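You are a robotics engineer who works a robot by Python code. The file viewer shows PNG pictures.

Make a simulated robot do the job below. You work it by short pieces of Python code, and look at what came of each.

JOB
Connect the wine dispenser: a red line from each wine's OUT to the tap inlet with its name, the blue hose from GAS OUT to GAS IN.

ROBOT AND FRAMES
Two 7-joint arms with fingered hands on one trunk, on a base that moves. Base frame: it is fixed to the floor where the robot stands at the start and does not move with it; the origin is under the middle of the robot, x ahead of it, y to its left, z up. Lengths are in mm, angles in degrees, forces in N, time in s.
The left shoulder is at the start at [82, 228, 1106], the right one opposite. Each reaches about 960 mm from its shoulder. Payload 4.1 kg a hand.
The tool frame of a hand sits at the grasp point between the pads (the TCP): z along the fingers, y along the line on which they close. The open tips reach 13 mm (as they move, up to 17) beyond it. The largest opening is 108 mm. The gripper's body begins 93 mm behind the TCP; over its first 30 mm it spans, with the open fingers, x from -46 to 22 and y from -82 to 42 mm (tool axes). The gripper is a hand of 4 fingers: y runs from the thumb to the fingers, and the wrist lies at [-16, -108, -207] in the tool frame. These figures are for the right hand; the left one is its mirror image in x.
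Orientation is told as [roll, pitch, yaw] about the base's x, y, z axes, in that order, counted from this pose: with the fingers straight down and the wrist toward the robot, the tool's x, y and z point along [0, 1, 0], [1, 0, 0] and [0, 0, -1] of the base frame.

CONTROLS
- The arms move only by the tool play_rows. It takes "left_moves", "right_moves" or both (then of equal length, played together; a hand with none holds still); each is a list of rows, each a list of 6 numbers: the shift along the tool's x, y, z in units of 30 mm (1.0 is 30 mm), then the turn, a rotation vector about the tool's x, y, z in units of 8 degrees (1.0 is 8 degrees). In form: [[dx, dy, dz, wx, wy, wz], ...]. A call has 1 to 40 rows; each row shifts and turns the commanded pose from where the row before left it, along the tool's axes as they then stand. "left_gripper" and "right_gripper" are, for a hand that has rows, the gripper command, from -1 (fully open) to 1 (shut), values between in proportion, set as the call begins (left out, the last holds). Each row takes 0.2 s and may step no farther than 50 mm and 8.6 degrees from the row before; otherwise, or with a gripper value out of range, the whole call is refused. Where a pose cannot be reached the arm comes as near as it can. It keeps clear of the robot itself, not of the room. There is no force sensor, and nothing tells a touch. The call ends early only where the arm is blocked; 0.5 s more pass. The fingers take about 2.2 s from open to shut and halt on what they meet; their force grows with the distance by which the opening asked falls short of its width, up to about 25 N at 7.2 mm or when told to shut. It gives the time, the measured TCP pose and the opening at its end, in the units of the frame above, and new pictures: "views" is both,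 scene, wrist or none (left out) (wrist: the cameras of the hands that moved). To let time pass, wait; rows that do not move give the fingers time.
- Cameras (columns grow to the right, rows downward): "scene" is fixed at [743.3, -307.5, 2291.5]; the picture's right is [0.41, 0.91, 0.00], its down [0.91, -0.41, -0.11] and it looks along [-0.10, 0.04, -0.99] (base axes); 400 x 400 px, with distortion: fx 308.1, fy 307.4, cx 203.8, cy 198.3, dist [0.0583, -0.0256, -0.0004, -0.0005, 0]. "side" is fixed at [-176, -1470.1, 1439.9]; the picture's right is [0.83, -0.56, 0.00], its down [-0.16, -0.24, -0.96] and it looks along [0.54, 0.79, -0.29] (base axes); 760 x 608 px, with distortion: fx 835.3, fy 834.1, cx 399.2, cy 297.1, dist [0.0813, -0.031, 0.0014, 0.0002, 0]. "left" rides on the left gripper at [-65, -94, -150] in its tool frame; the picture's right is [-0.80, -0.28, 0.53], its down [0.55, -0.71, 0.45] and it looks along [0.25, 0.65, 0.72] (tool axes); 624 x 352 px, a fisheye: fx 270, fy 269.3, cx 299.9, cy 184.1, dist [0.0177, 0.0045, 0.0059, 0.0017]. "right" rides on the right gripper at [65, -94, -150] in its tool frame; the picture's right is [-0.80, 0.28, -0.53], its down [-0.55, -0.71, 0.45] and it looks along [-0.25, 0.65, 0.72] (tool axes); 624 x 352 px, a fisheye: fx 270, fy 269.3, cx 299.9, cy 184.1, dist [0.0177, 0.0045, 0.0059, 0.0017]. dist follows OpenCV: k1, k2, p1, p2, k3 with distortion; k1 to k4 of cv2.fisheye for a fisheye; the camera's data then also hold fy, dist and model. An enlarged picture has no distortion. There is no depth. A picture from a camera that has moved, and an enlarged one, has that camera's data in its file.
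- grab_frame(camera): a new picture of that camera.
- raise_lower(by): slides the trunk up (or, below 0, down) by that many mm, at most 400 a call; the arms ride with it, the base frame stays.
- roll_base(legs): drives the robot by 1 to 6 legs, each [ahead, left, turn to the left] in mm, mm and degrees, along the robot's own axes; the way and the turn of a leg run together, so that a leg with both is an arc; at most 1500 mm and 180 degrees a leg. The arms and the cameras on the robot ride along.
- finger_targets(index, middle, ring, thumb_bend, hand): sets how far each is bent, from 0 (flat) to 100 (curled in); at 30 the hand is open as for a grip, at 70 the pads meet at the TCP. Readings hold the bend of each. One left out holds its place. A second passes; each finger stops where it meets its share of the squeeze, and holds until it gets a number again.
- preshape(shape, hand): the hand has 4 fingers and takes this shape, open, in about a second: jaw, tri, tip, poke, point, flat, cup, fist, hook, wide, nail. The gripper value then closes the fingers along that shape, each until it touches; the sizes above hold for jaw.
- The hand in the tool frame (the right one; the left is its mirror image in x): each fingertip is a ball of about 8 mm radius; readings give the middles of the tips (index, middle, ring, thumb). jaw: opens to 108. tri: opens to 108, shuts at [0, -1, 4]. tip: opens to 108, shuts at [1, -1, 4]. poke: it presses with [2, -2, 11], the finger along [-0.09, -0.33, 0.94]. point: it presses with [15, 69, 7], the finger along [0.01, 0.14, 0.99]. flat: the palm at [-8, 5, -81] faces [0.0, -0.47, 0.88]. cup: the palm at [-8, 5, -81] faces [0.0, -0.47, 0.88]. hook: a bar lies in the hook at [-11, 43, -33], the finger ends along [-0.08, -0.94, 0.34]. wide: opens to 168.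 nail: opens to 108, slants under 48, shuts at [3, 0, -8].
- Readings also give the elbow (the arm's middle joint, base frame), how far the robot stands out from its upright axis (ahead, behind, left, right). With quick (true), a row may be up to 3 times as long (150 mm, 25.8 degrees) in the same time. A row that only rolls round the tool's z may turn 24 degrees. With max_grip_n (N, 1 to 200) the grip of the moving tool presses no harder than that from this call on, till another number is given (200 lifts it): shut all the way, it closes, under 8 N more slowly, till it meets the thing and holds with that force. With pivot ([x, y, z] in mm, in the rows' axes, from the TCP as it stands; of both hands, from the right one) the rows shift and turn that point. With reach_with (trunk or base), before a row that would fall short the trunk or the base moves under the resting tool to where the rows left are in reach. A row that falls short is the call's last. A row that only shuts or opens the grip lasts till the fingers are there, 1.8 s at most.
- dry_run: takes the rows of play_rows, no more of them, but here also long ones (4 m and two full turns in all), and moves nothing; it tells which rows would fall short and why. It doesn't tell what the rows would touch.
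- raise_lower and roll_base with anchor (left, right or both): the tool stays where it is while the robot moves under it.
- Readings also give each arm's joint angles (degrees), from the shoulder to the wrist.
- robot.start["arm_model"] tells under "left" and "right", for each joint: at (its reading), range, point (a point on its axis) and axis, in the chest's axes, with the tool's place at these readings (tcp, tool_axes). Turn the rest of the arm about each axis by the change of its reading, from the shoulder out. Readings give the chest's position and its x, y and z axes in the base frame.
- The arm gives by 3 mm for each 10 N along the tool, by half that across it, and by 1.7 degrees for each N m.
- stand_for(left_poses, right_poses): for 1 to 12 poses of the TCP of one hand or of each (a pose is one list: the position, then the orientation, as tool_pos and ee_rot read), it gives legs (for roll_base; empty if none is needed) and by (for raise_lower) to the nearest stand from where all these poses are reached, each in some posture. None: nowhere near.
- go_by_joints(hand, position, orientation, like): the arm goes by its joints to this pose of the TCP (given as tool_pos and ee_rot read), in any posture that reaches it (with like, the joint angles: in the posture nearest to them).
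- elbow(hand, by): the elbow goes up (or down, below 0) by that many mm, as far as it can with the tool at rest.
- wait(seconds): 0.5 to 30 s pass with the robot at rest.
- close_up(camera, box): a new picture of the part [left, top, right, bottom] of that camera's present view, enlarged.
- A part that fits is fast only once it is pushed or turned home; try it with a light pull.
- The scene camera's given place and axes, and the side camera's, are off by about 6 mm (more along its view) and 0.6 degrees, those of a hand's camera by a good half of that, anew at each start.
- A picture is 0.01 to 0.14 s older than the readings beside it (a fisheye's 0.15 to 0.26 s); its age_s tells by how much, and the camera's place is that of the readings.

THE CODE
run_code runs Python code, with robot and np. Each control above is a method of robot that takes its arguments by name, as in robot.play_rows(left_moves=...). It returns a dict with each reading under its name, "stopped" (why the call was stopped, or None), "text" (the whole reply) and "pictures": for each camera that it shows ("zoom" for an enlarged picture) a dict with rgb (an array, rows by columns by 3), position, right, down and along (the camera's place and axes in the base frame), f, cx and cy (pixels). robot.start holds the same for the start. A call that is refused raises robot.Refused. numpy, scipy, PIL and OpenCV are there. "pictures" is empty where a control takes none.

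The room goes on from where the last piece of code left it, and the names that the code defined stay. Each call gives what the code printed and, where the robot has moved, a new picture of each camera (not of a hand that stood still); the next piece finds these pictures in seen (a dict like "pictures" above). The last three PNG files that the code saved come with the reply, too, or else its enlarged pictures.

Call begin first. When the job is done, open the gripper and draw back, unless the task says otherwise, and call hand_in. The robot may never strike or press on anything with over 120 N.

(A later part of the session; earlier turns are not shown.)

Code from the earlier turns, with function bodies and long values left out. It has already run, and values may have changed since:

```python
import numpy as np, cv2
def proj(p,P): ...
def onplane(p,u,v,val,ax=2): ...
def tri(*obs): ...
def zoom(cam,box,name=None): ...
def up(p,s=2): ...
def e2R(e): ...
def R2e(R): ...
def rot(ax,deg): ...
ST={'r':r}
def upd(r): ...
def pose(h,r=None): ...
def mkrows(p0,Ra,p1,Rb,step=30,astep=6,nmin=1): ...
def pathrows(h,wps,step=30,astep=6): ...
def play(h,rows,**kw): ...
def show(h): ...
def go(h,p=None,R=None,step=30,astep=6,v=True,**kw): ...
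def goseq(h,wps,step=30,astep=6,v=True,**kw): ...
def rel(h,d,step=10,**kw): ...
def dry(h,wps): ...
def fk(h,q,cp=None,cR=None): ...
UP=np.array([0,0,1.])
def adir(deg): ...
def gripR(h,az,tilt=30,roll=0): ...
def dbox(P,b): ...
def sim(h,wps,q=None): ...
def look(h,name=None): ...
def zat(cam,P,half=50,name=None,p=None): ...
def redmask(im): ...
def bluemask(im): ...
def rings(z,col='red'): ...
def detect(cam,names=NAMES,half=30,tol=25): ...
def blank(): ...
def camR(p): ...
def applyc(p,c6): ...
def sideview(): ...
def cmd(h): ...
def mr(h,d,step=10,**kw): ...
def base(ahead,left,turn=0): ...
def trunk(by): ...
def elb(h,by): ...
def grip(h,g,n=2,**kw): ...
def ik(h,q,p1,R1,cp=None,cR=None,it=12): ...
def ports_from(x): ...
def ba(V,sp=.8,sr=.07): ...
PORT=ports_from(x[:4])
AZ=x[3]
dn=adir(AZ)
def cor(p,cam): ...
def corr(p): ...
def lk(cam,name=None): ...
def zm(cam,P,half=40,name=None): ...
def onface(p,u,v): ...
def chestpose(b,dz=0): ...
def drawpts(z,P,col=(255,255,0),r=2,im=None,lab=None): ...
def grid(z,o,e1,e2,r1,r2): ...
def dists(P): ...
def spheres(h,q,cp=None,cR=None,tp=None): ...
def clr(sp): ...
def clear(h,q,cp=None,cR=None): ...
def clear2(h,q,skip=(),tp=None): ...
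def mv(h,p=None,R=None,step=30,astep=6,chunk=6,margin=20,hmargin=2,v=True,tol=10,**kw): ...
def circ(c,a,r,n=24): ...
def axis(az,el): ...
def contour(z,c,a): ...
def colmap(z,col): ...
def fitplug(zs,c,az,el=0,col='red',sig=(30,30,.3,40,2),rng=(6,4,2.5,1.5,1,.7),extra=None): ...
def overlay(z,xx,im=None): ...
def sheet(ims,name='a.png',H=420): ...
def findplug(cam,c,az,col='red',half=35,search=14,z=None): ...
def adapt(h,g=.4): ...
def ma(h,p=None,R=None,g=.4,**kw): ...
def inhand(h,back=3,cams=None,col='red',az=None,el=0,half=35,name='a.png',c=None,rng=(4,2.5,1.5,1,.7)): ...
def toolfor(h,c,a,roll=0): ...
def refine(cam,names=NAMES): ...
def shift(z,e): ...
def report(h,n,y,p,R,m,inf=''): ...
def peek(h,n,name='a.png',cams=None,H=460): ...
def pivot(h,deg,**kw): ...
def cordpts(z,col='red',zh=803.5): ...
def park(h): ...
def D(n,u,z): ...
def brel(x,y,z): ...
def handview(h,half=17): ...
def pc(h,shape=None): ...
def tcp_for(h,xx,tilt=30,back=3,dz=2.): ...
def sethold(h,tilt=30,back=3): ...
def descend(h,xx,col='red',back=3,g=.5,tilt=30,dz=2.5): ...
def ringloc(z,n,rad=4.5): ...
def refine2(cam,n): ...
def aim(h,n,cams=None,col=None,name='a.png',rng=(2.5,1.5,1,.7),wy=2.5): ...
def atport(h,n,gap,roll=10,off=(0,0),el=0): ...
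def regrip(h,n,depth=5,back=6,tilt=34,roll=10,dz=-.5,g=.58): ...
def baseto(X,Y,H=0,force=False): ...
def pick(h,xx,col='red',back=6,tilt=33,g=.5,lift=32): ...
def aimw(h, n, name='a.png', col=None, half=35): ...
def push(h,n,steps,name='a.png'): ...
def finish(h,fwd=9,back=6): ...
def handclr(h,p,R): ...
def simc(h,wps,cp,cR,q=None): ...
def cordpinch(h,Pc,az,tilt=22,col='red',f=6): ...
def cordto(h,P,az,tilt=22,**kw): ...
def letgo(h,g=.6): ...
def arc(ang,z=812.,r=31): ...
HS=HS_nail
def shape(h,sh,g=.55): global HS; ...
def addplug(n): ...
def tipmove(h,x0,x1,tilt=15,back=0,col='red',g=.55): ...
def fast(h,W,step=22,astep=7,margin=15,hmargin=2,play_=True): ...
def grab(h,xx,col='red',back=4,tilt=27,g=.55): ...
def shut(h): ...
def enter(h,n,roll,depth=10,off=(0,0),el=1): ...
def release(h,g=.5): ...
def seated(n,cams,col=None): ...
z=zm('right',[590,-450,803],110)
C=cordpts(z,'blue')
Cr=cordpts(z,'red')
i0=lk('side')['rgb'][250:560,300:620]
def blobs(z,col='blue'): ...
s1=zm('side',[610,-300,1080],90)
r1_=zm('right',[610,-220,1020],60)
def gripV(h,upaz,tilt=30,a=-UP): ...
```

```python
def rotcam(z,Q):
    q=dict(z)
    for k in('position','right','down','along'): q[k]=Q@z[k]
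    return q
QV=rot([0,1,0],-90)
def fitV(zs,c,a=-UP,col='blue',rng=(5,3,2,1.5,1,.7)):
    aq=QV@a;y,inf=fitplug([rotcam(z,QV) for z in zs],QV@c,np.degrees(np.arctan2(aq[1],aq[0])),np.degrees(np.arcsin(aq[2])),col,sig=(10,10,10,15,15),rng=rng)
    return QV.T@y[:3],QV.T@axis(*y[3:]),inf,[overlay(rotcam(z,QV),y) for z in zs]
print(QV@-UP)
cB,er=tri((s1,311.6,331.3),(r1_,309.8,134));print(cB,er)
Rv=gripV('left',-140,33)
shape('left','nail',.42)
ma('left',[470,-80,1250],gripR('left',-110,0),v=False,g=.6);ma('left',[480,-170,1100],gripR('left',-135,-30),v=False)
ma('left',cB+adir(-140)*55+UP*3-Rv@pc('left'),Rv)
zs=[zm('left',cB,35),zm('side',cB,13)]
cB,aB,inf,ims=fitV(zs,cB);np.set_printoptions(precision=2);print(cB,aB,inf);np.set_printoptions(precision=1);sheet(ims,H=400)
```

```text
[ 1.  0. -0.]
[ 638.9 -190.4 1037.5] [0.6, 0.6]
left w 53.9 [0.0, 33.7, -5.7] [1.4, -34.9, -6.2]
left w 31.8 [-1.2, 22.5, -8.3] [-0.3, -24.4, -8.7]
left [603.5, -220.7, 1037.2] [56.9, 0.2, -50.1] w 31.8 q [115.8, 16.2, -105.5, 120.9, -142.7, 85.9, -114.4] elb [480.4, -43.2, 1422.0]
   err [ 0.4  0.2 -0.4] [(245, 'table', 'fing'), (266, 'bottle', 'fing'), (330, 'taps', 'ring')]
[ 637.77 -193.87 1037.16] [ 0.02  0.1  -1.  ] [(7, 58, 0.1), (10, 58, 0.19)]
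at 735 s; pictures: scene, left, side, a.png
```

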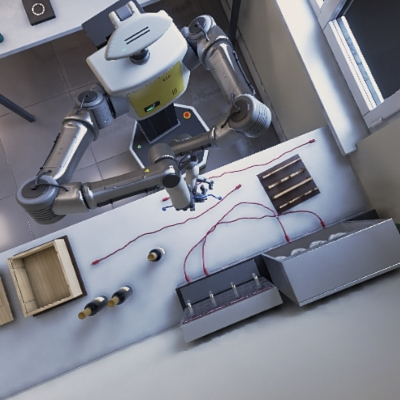

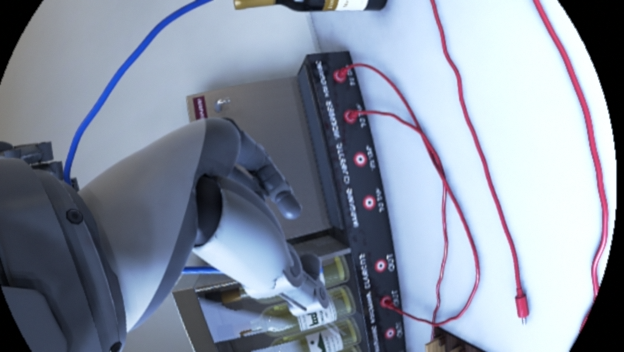

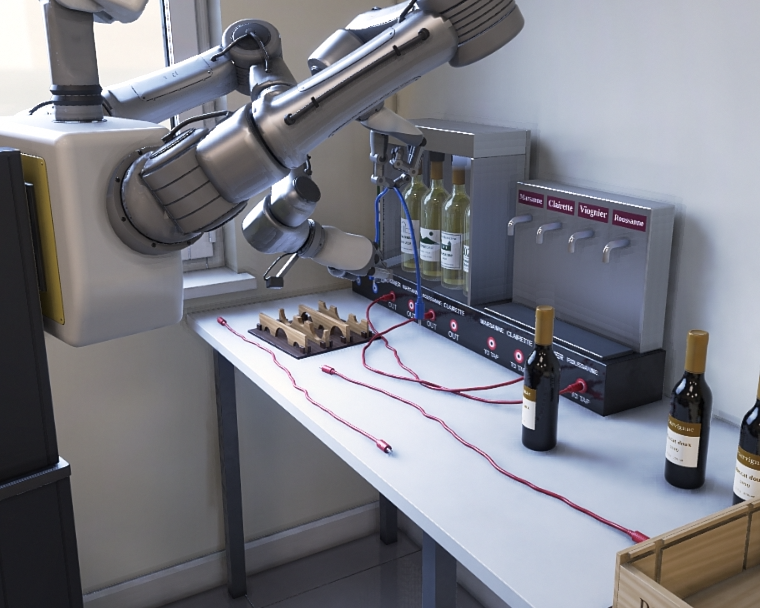

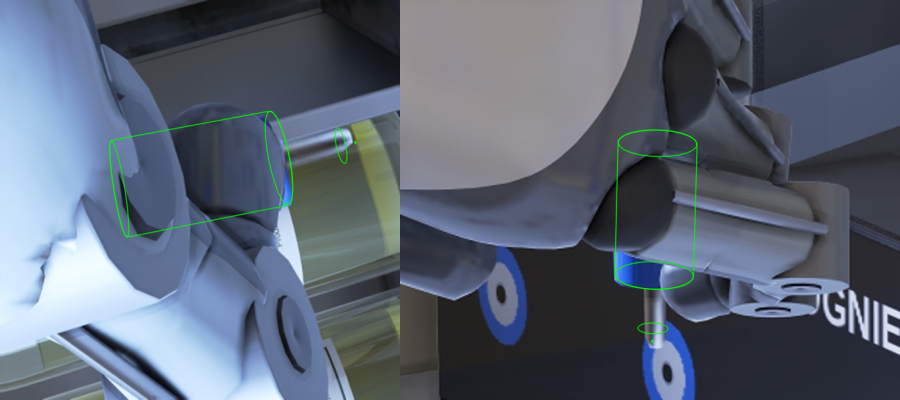

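```python
cB=np.array([638.7,-191,1037.3])
ma('left',cB+adir(-140)*8+UP*4-Rv@pc('left'),Rv,step=8,v=False);upd(robot.wait(seconds=1))
zs=[zm('left',cB,35),zm('right',cB,25),zm('side',cB,13)]
cB,aB,inf,ims=fitV(zs,cB);np.set_printoptions(precision=2);print(cB,aB,inf);np.set_printoptions(precision=1);sheet(ims,H=380)
p,R=pose('left');print('rel',(cB-p-R@pc('left'))@np.stack([-UP,R[:,1],adir(-140)],1))
```

```text
[ 638.67 -191.02 1039.09] [ 0.   -0.01 -1.  ] [(50, 58, 0.11), (23, 58, 0.07)]
rel [ 2.2 -0.  -9. ]
at 738 s; pictures: scene, left, side, a.png
```

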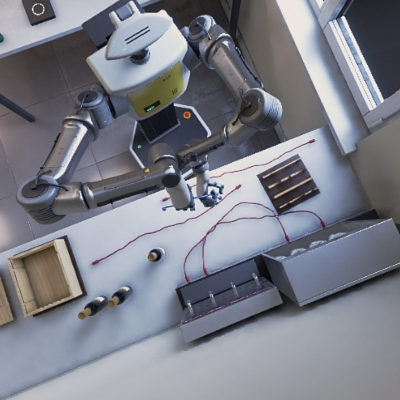

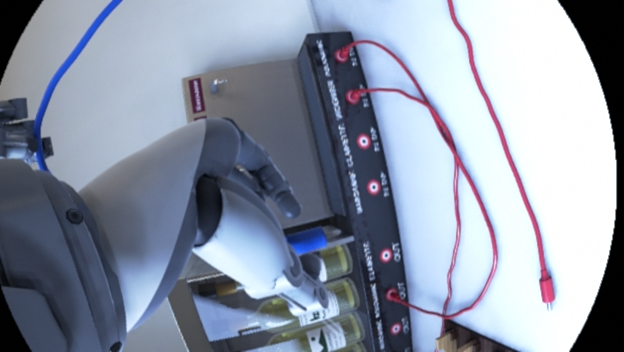

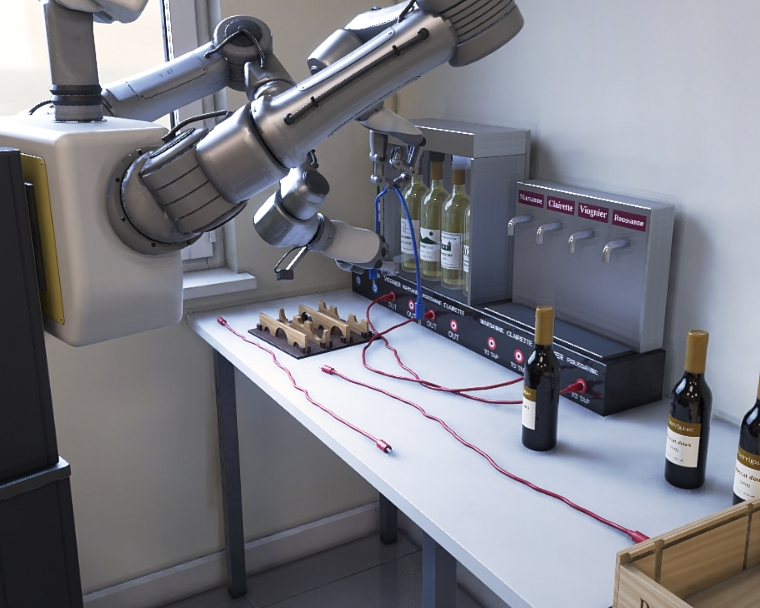

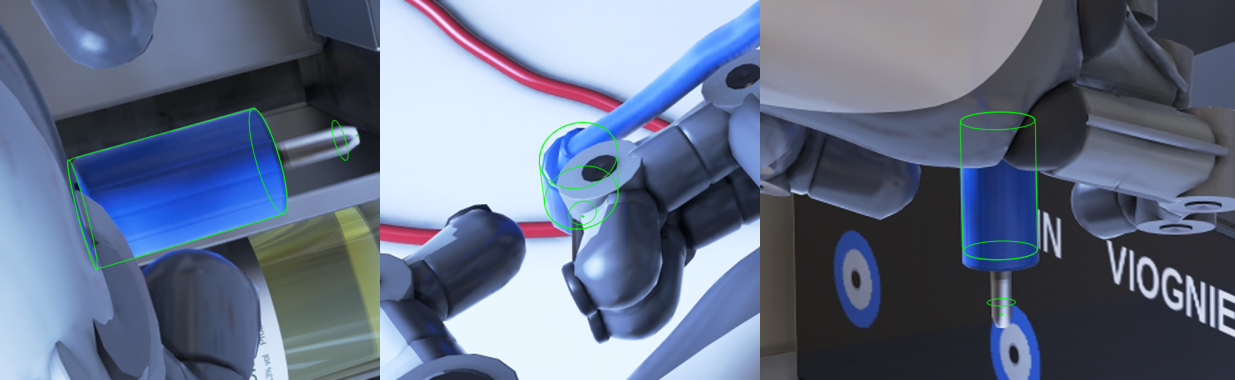

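```python
print(cB,aB)
show('left');show('right')
zl=zm('left',cB,60);zs_=zm('side',cB,40);zr=zm('right',cB,40)
sheet([zl['rgb'],zs_['rgb'],zr['rgb']],'a.png',480)
sheet([lk('side')['rgb'],lk('scene')['rgb']],'b.png',608)
sheet([up(lk('left'))],'c.png',600)
```

```text
[ 638.7 -191.  1039.1] [ 0. -0. -1.]
left [638.1, -191.9, 1038.4] [57.0, 0.0, -50.2] w 31.8 q [115.3, 21.0, -108.9, 119.5, -145.9, 79.9, -116.4] elb [477.7, -10.4, 1427.8]
right [611.9, -298.9, 1211.9] [10.0, 0.1, -12.0] w 0.0 q [116.9, 66.6, -88.5, 121.0, -97.4, 79.9, -75.0] elb [476.7, -653.6, 1481.2]
at 738 s; pictures: a.png, b.png, c.png
```

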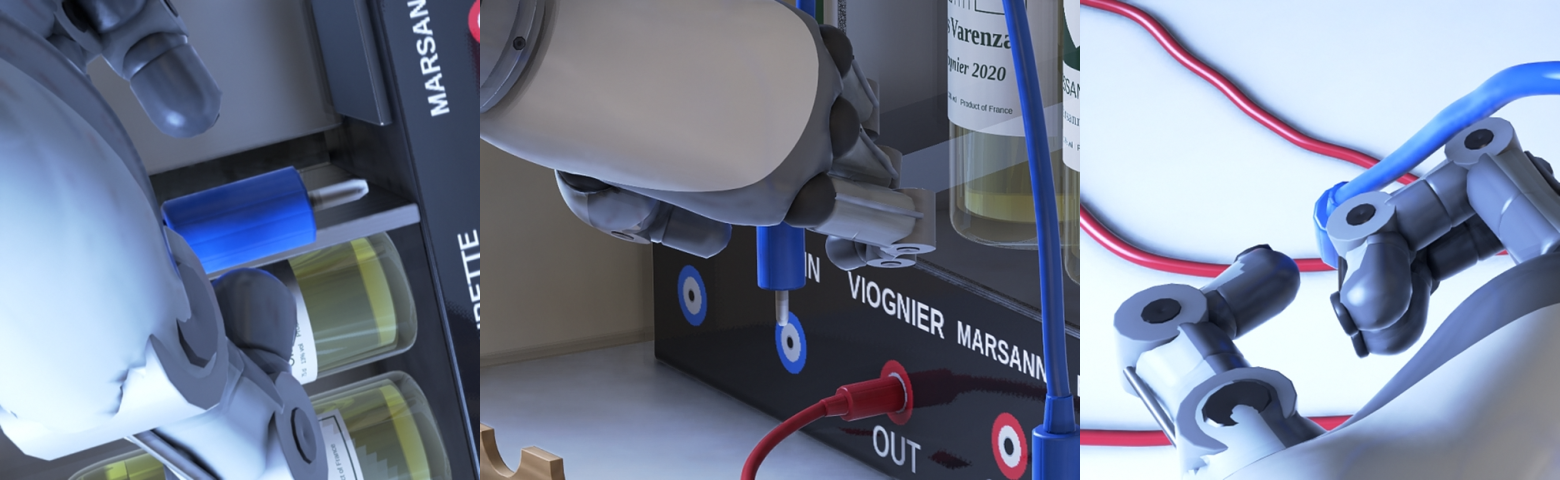

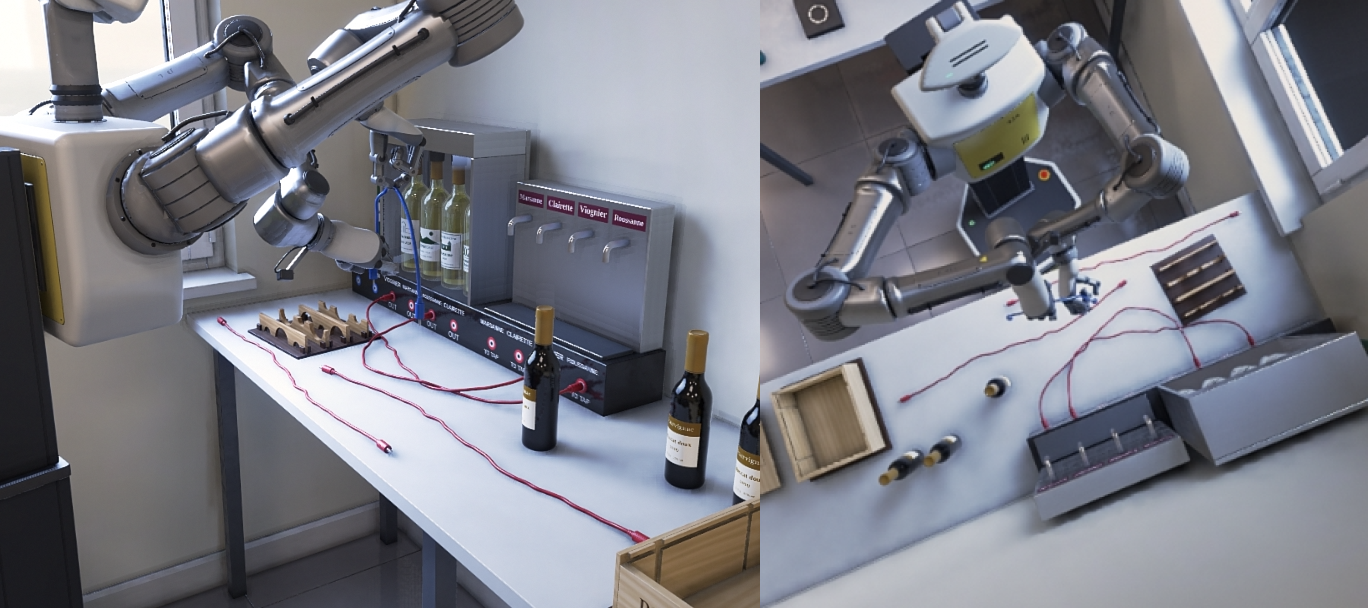

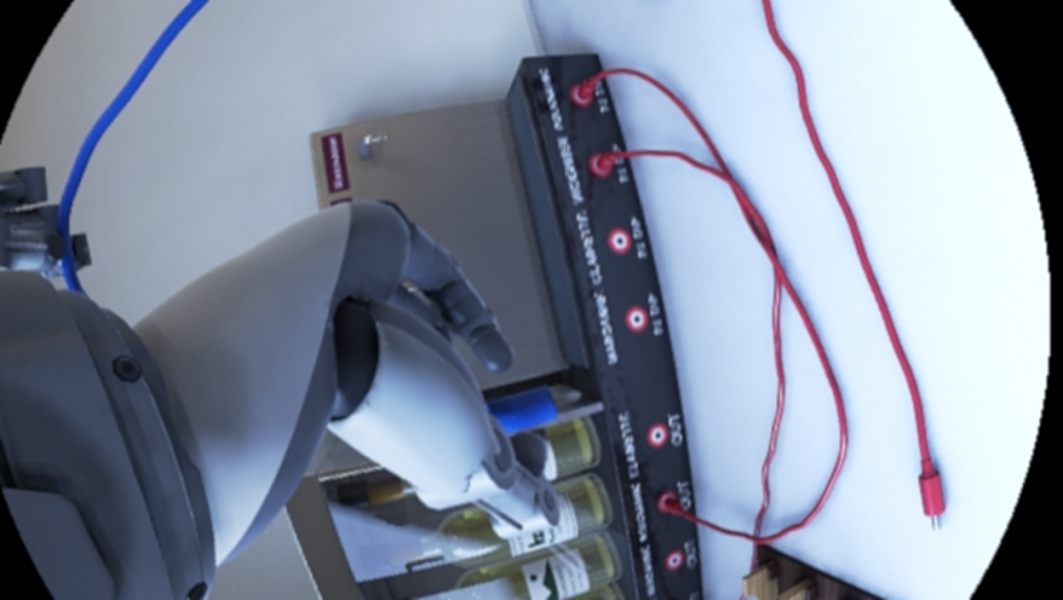

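```python
h='left'
def relV(h,c,a):
    p,R=pose(h);ft=np.array(ST['r'][h+'_fingertips']);m=p+R@((ft[0]+ft[3])/2);m2=p+R@pc(h);u=np.cross(R[:,1],a);u*=-np.sign(u@R[:,2])
    print('rel tips',np.array([(c-m)@a,(c-m)@R[:,1],(c-m)@u]),'rel pc',np.array([(c-m2)@a,(c-m2)@R[:,1],(c-m2)@u]))
print(ST['r']['left_fingertips'])
relV(h,cB,aB)
mr(h,-adir(-140)*7.5,step=2.5)
robot.wait(seconds=1)
zl=zm('left',cB,35);zs_=zm('side',cB,14);zr=zm('right',cB,20)
c,a,inf,ims=fitV([zl,zs_],cB-UP*1,aB,rng=(3,2,1.5,1,.7));print(c,a,inf);relV(h,c,a)
sheet(ims+[zr['rgb']],'a.png',480)
```

```text
[[-1.2, 22.5, -8.3], [8.7, -3.4, -50.8], [27.3, -7.3, -60.3], [-0.3, -24.4, -8.7]]
rel tips [ 3.2  0.6 -8.6] rel pc [ 2.1 -0.  -9.1]
left [645.3, -187.2, 1037.7] [57.1, 0.1, -50.0] w 31.8 q [115.2, 21.8, -109.5, 119.0, -146.4, 78.8, -116.7] elb [482.5, -7.8, 1429.1]
   err [ 0.8 -0.5 -0.7] [(244, 'table', 'cam'), (282, 'bottle', 'fing'), (287, 'cab', 'ring')]
[ 641.  -185.8 1038.2] [ 0.2  0.1 -1. ] [(16, 58, 0.06)]
rel tips [ 4.3 -2.9 -4.2] rel pc [ 3.2 -3.6 -5. ]
at 740 s; pictures: scene, left, side, a.png
```

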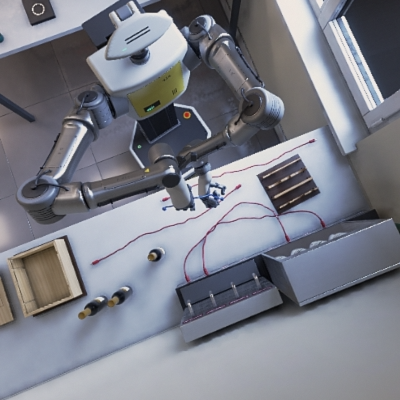

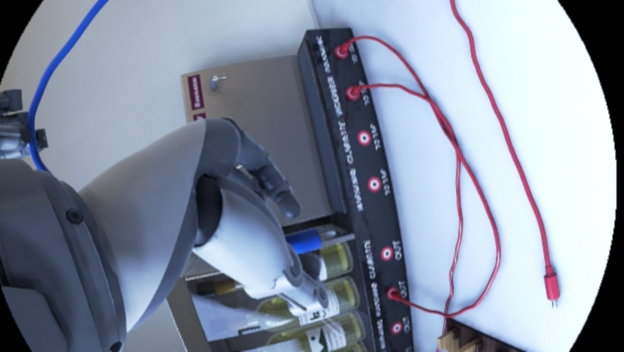

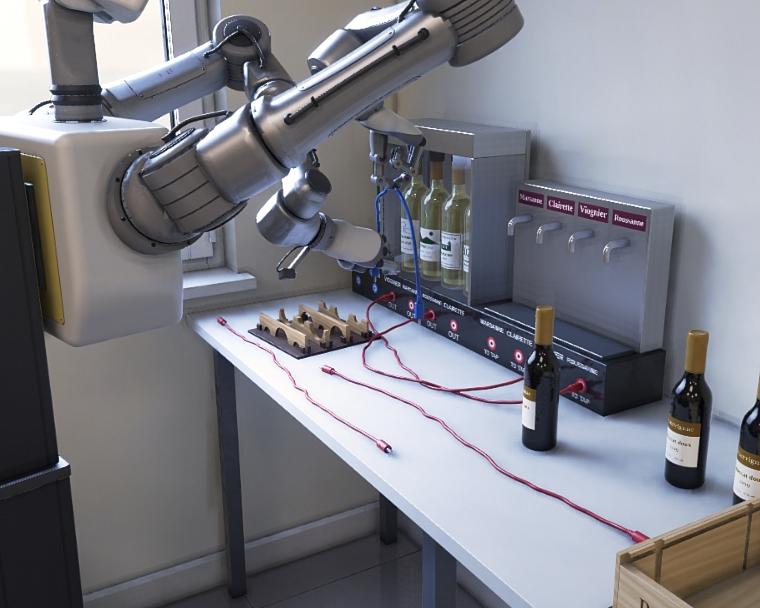

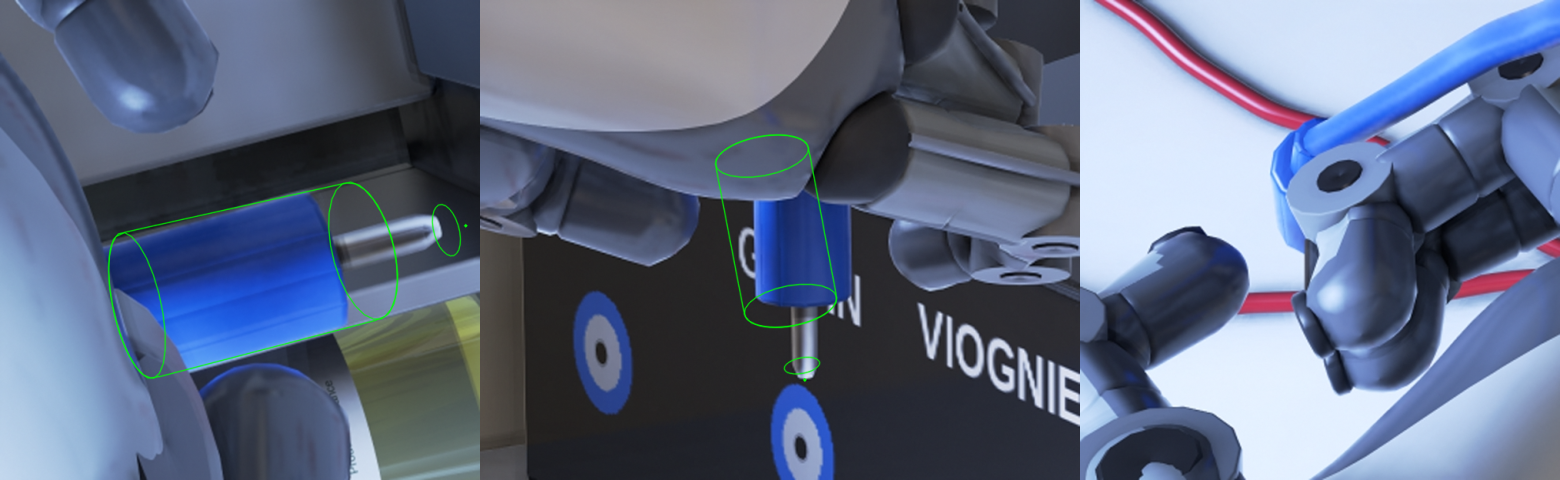

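```python
print(zl['rgb'].shape,zs_['rgb'].shape)
k1=zl['rgb'].shape[0]/480;k2=zs_['rgb'].shape[0]/480
tip,e=tri((zl,440*k1,228*k1),(zs_,326*k2,378*k2));print(tip,e)
fr,e=tri((zl,322*k1,256*k1),(zs_,323*k2,296*k2));print(fr,e)
c0=tip+UP*26
c,a,inf,ims=fitV([zl,zs_],c0,-UP,rng=(2,1.5,1,.7));print(c,a,inf);relV(h,c,a)
sheet(ims,'a.png',480)
p,R=pose(h);print([R.T@(c+k*UP-p) for k in(0,13,30,50,70)])
```

```text
(624, 624, 3) (607, 760, 3)
[ 647.1 -184.5 1014.5] [1.2, 1.2]
[ 646.2 -185.2 1028.1] [1.3, 1.3]
[ 646.6 -184.5 1039.8] [ 0. -0. -1.] [(27, 58, 0.05), (31, 58, 0.05)]
rel tips [  1.8  -0.3 -10.3] rel pc [  0.6  -1.  -10.8]
[array([ 3.3, -1.3,  1.1]), array([14.2, -1.3, -5.9]), array([ 28.5,  -1.3, -15.2]), array([ 45.2,  -1.4, -26. ]), array([ 62. ,  -1.4, -36.9])]
at 740 s; pictures: a.png
```

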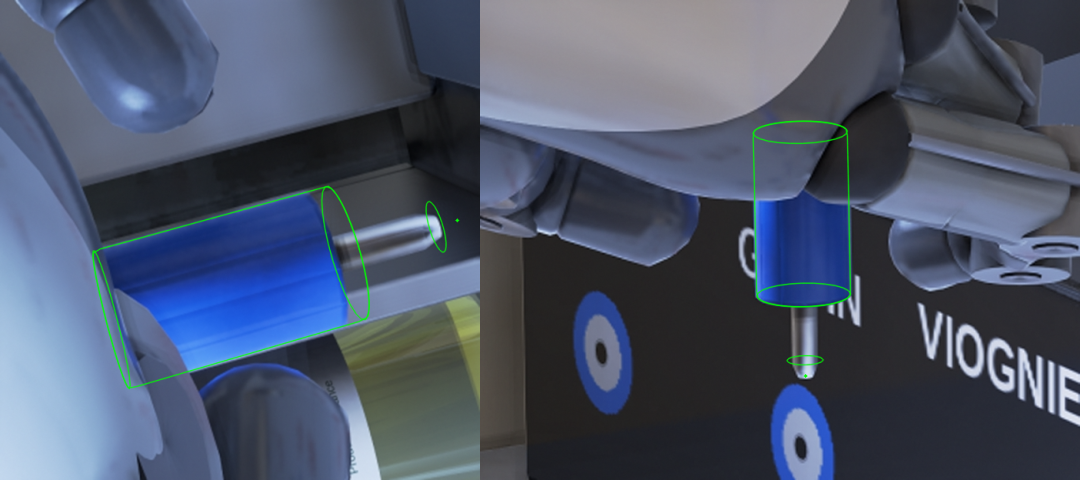

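```python
print(HS)
for n in ['GO','GI']:
  for t in (15,20,25,30):
    for roll in (-25,-15,0,10,20):
        R=gripR('left',AZ,t,roll);p=PORT[n]-dn*19-R@pc('left')
        print(n,t,roll,handclr('left',p,R)[:3])
z=zm('scene',[1000,380,900],45);z2=zm('side',[1000,380,950],90)
sheet([z['rgb'],z2['rgb']],'a.png',600)
```

```text
[('tip', (2, 15, -8), 8), ('tip', (1, -15, -9), 8), ('tip', (4, 30, -15), 10), ('fing', (6, 49, -40), 10), ('fing', (8, 38, -62), 11), ('tip', (0, -38, -10), 10), ('fing', (10, 33, -85), 13), ('fing', (-10, 33, -85), 13), ('ring', (-10, 28, -36), 11), ('fing', (-31, 33, -82), 12), ('fing', (-30, 30, -58), 11), ('ring', (-29, 26, -36), 11), ('ring', (-28, -4, -38), 10), ('fing', (0, -38, -48), 12), ('palm', (0, -38, -85), 22), ('palm', (-12, 10, -95), 32), ('palm', (-14, -25, -115), 36), ('palm', (-14, -55, -140), 38), ('wrist', (-15, -85, -175), 50), ('cam', (65, -94, -150), 22), ('cam', (70, -105, -165), 22)]
GO 15 -25 [(-22, 'cab', 'cam'), (11, 'gas', 'cam'), (13, 'plinth', 'fing')]
GO 15 -15 [(-22, 'cab', 'cam'), (-7, 'gas', 'cam'), (13, 'plinth', 'fing')]
GO 15 0 [(-14, 'gas', 'cam'), (-9, 'cab', 'cam'), (7, 'wall', 'fing')]
GO 15 10 [(-14, 'gas', 'cam'), (2, 'wall', 'fing'), (17, 'plinth', 'fing')]
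GO 15 20 [(-14, 'gas', 'cam'), (-4, 'wall', 'fing'), (19, 'plinth', 'fing')]
GO 20 -25 [(-12, 'cab', 'cam'), (16, 'plinth', 'fing'), (17, 'gas', 'cam')]
GO 20 -15 [(-12, 'cab', 'cam'), (4, 'gas', 'cam'), (16, 'plinth', 'fing')]
GO 20 0 [(-5, 'cab', 'cam'), (1, 'gas', 'cam'), (7, 'wall', 'fing')]
GO 20 10 [(1, 'gas', 'cam'), (3, 'wall', 'fing'), (21, 'plinth', 'fing')]
GO 20 20 [(-3, 'wall', 'fing'), (1, 'gas', 'cam'), (22, 'plinth', 'fing')]
GO 25 -25 [(1, 'cab', 'cam'), (18, 'plinth', 'fing'), (25, 'wall', 'fing')]
GO 25 -15 [(1, 'cab', 'cam'), (16, 'gas', 'cam'), (17, 'wall', 'fing')]
GO 25 0 [(6, 'cab', 'cam'), (7, 'wall', 'fing'), (14, 'gas', 'cam')]
GO 25 10 [(3, 'wall', 'fing'), (14, 'gas', 'cam'), (23, 'plinth', 'fing')]
GO 25 20 [(-3, 'wall', 'fing'), (14, 'gas', 'cam'), (24, 'plinth', 'fing')]
GO 30 -25 [(15, 'cab', 'cam'), (21, 'plinth', 'fing'), (24, 'wall', 'fing')]
GO 30 -15 [(15, 'cab', 'cam'), (17, 'wall', 'fing'), (21, 'plinth', 'fing')]
GO 30 0 [(7, 'wall', 'fing'), (20, 'cab', 'cam'), (23, 'plinth', 'fing')]
GO 30 10 [(3, 'wall', 'fing'), (25, 'plinth', 'fing'), (28, 'gas', 'cam')]
GO 30 20 [(-2, 'wall', 'fing'), (26, 'plinth', 'fing'), (28, 'gas', 'cam')]
GI 15 -25 [(-22, 'cab', 'cam'), (13, 'plinth', 'fing'), (22, 'pVO', 'fing')]
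GI 15 -15 [(-22, 'cab', 'cam'), (13, 'plinth', 'fing'), (28, 'gas', 'fing')]
GI 15 0 [(-22, 'cab', 'cam'), (13, 'plinth', 'fing'), (28, 'gas', 'fing')]
GI 15 10 [(-22, 'cab', 'cam'), (13, 'plinth', 'fing'), (16, 'gas', 'cam')]
GI 15 20 [(-22, 'cab', 'cam'), (-10, 'gas', 'cam'), (13, 'plinth', 'fing')]
GI 20 -25 [(-12, 'cab', 'cam'), (16, 'plinth', 'fing'), (22, 'pVO', 'fing')]
GI 20 -15 [(-12, 'cab', 'cam'), (16, 'plinth', 'fing'), (28, 'pVO', 'fing')]
GI 20 0 [(-12, 'cab', 'cam'), (16, 'plinth', 'fing'), (31, 'gas', 'fing')]
GI 20 10 [(-12, 'cab', 'cam'), (16, 'plinth', 'fing'), (22, 'gas', 'cam')]
GI 20 20 [(-12, 'cab', 'cam'), (2, 'gas', 'cam'), (16, 'plinth', 'fing')]
GI 25 -25 [(1, 'cab', 'cam'), (18, 'plinth', 'fing'), (22, 'pVO', 'fing')]
GI 25 -15 [(1, 'cab', 'cam'), (18, 'plinth', 'fing'), (28, 'pVO', 'fing')]
GI 25 0 [(1, 'cab', 'cam'), (18, 'plinth', 'fing'), (33, 'gas', 'fing')]
GI 25 10 [(1, 'cab', 'cam'), (18, 'plinth', 'fing'), (30, 'gas', 'cam')]
GI 25 20 [(1, 'cab', 'cam'), (15, 'gas', 'cam'), (18, 'plinth', 'fing')]
GI 30 -25 [(15, 'cab', 'cam'), (21, 'plinth', 'fing'), (23, 'pVO', 'fing')]
GI 30 -15 [(15, 'cab', 'cam'), (21, 'plinth', 'fing'), (28, 'pVO', 'fing')]
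GI 30 0 [(15, 'cab', 'cam'), (21, 'plinth', 'fing'), (36, 'gas', 'fing')]
GI 30 10 [(15, 'cab', 'cam'), (21, 'plinth', 'fing'), (32, 'table', 'ring')]
GI 30 20 [(15, 'cab', 'cam'), (21, 'plinth', 'fing'), (28, 'gas', 'cam')]
at 740 s; pictures: a.png
```

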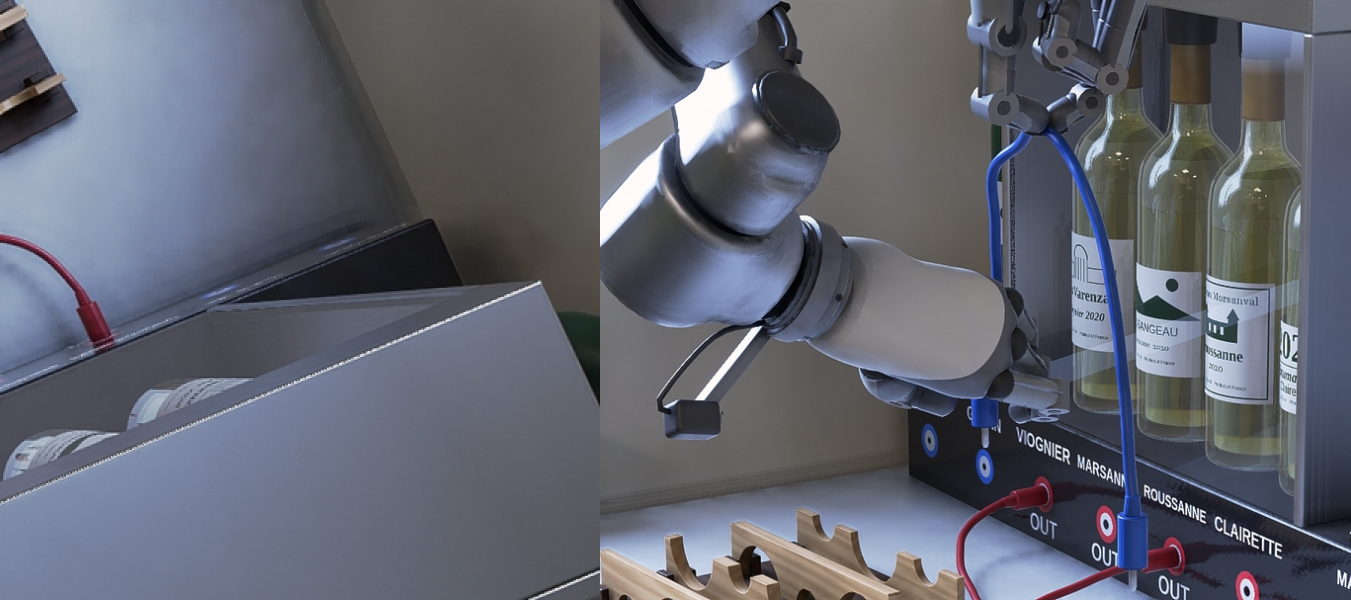

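```python
print(ST['r']['text'])
print([k for k in ST['r'].keys()])
sheet([zm('right',cB+UP*30,32)['rgb'],zm('scene',cB,20)['rgb']],'a.png',600)
```

```text
t: 739.3
left_tool_pos: [645.3, -187.2, 1037.7]
left_ee_rot: [57.1, 0.1, -50.0]
left_grip_width: 31.8
left_shape: nail
left_bend: [66.0, 93.0, 95.0, 29.0]
left_fingertips: [[-1.2, 22.5, -8.3], [8.7, -3.4, -50.8], [27.3, -7.3, -60.3], [-0.3, -24.4, -8.7]]
left_joint angles: [115.2, 21.8, -109.5, 119.0, -146.4, 78.8, -116.7]
left_elbow: [482.5, -7.8, 1429.1]
right_tool_pos: [611.9, -298.8, 1211.8]
right_ee_rot: [10.0, 0.1, -12.0]
right_grip_width: 0.0
right_shape: nail
right_bend: [73.0, 100.0, 100.0, 25.0]
right_fingertips: [[2.7, 7.2, -5.7], [-9.0, -1.3, -63.6], [-27.8, -3.5, -71.6], [2.4, -7.5, -7.9]]
right_joint angles: [116.9, 66.6, -88.5, 121.0, -97.4, 79.9, -75.0]
right_elbow: [476.7, -653.6, 1481.2]
left joints allow a turn about the tool's z of: [40.0, -90.0]
trunk travel left (down, up): [-757.0, 183.0]
robot x, y, heading: [75.7, -262.2, 9.4]
stands out: [597.0, 289.0, 303.0, 528.0]
chest position: [77.5, -262.8, 1252.6]
chest axes: [[0.9859, 0.1673, -0.0041], [-0.1673, 0.9859, 0.0011], [0.0042, -0.0004, 1.0]]
['stopped', 'text', 't', 'left_tool_pos', 'left_ee_rot', 'left_grip_width', 'left_shape', 'left_bend', 'left_fingertips', 'left_joint angles', 'left_elbow', 'right_tool_pos', 'right_ee_rot', 'right_grip_width', 'right_shape', 'right_bend', 'right_fingertips', 'right_joint angles', 'right_elbow', "left joints allow a turn about the tool's z of", 'trunk travel left (down, up)', 'robot x, y, heading', 'stands out', 'chest position', 'chest axes', 'pictures']
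at 740 s; pictures: a.png
```

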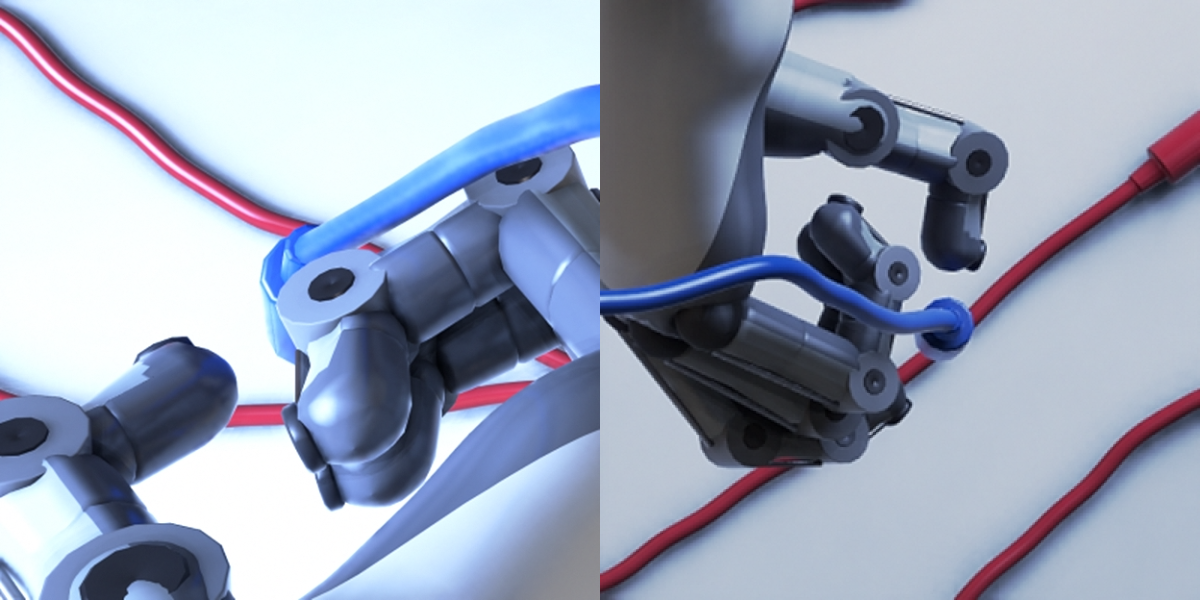

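```python
r=upd(robot.finger_targets(middle=100,ring=100,hand='left'));print(r['left_bend'],r['left_fingertips'],r['left_shape'],r['left_grip_width'])
upd(robot.wait(seconds=1))
def lookV(c0,a0=-UP,rng=(2,1.5,1,.7)):
    global zl,zs_
    zl=zm('left',c0-UP*5,35);zs_=zm('side',c0-UP*5,14);sc=zm('scene',c0,14)
    c,a,inf,ims=fitV([zl,zs_],c0,a0,rng=rng);print(c,a,inf);relV('left',c,a)
    sheet(ims+[sc['rgb']],'a.png',480);return c,a
c,a=lookV(np.array([642,-188,1039.5]),rng=(5,3,2,1.5,1,.7))
```

```text
[66.0, 100.0, 100.0, 30.0] [[-1.2, 22.5, -8.3], [10.5, -8.2, -61.9], [27.1, -9.5, -68.1], [-0.3, -24.4, -8.7]] fingers 32.5
[ 641.1 -183.1 1040.3] [ 0. -0. -1.] [(23, 58, 0.04), (32, 58, 0.08)]
rel tips [ 1.4 -5.  -7.1] rel pc [-4.7 -5.1  3.6]
at 743 s; pictures: scene, side, a.png
```

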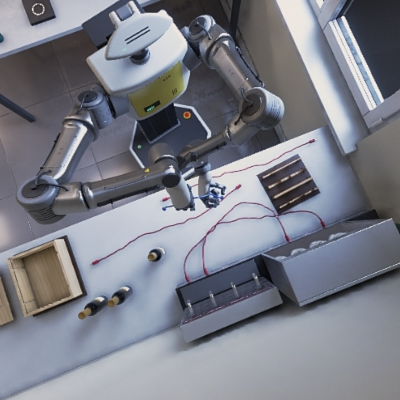

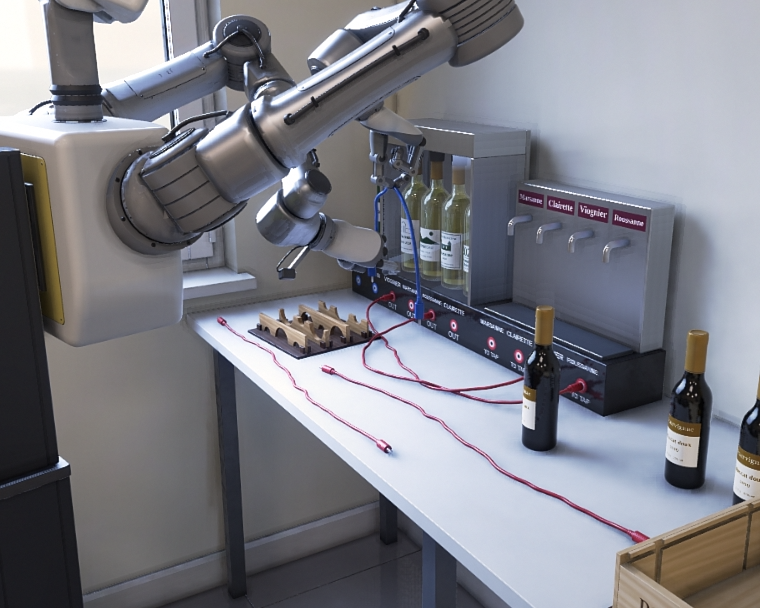

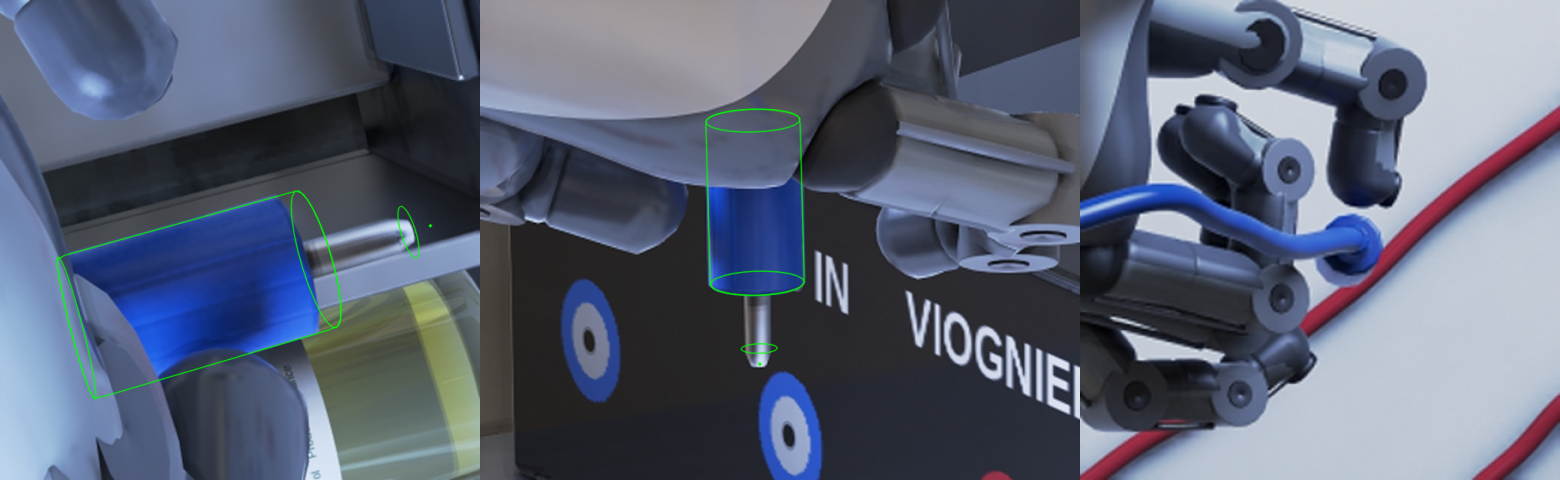

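```python
mr(h,adir(-140)*28,step=6,v=False)
r=grip(h,.52,n=5);print(r['left_shape'],r['left_bend'],r['left_fingertips'])
if r['left_shape']!='nail':
    upd(robot.preshape(shape='nail',hand=h));r=grip(h,.52,n=8);print(r['left_shape'],r['left_bend'],r['left_fingertips'])
upd(robot.wait(seconds=1))
c,a=lookV(np.array([638.7,-191,1039.5]),rng=(5,3,2,1.5,1,.7))
```

```text
left w 24.6 [-2.2, 20.8, -6.6] [0.0, -20.6, -9.2]
nail [69.0, 93.0, 95.0, 28.0] [[-2.2, 20.8, -6.6], [9.1, -3.9, -51.3], [27.1, -7.8, -59.5], [0.0, -20.6, -9.2]]
[ 640.4 -189.4 1037.6] [-0. -0. -1.] [(27, 58, 0.04), (12, 58, 0.06)]
rel tips [  3.4  -1.1 -28.8] rel pc [  2.8  -0.7 -29.6]
at 747 s; pictures: scene, left, side, a.png
```

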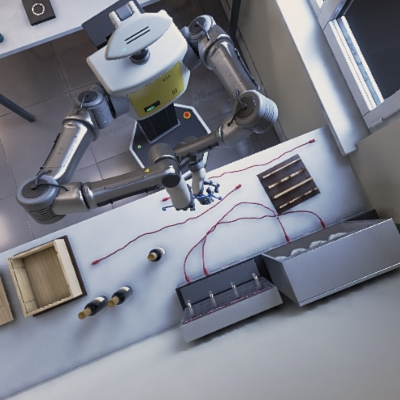

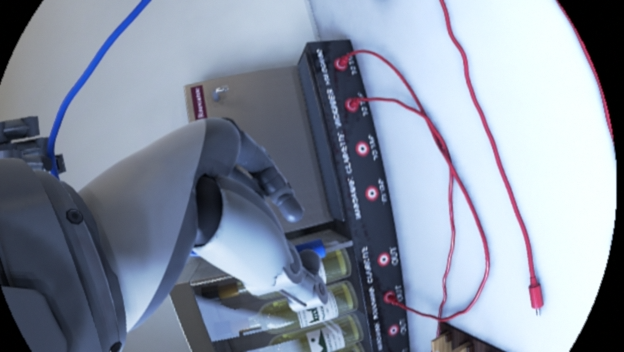

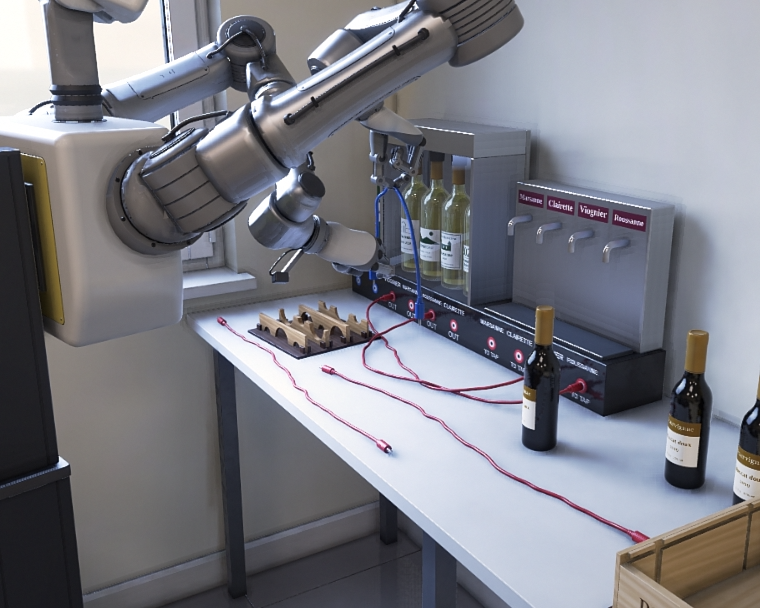

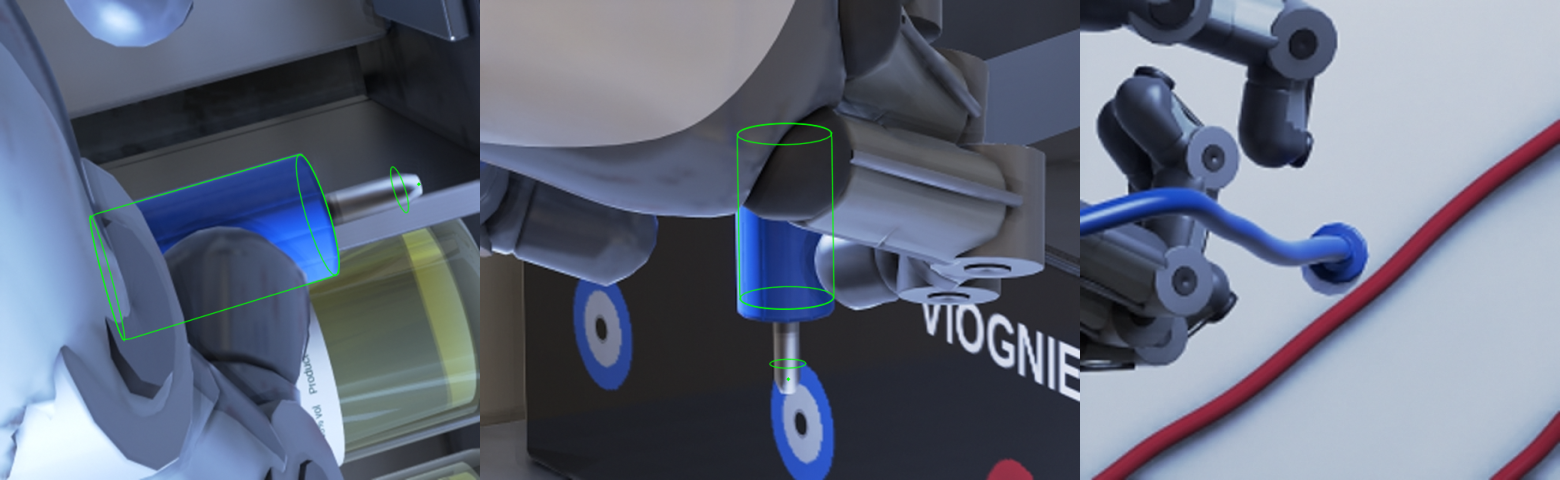

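```python
cB=np.array([640.,-189.8,1037.])
Rv=gripV('left',-140,27);PCL=pc('left','nail')
pt=cB+UP*6-Rv@PCL
adapt(h,.5)
mv(h,pt+adir(-140)*26,Rv,step=5,astep=3,v=False)
r=grip(h,.45,n=3)
r=upd(robot.finger_targets(middle=100,ring=100,hand='left'));print(r['left_bend'],r['left_fingertips'])
mv(h,pt+adir(-140)*10,Rv,step=4,v=False);mv(h,pt,Rv,step=2,v=True)
upd(robot.wait(seconds=1))
c,a=lookV(cB,rng=(4,3,2,1.5,1,.7))
```

```text
left w 28.3 [-1.5, 23.1, -6.5] [-0.8, -22.6, -8.6]
[67.0, 100.0, 100.0, 28.0] [[-1.5, 23.1, -6.5], [8.9, -8.2, -61.4], [27.1, -10.3, -68.2], [-0.8, -22.6, -8.6]]
left [646.7, -183.4, 1041.3] [63.0, -0.2, -50.2] w 30.6 q [116.0, 18.4, -111.7, 119.3, -148.7, 84.3, -115.6] elb [477.1, -30.3, 1428.1]
   err [0.1 1.3 0.3] [(230, 'table', 'cam'), (284, 'bottle', 'fing'), (288, 'cab', 'ring')]
[ 645.2 -186.4 1038.8] [-0. -0. -1.] [(31, 58, 0.08), (26, 58, 0.05)]
rel tips [ 4.8  1.  -4.3] rel pc [0.8 2.  6.4]
at 755 s; pictures: scene, left, side, a.png
```

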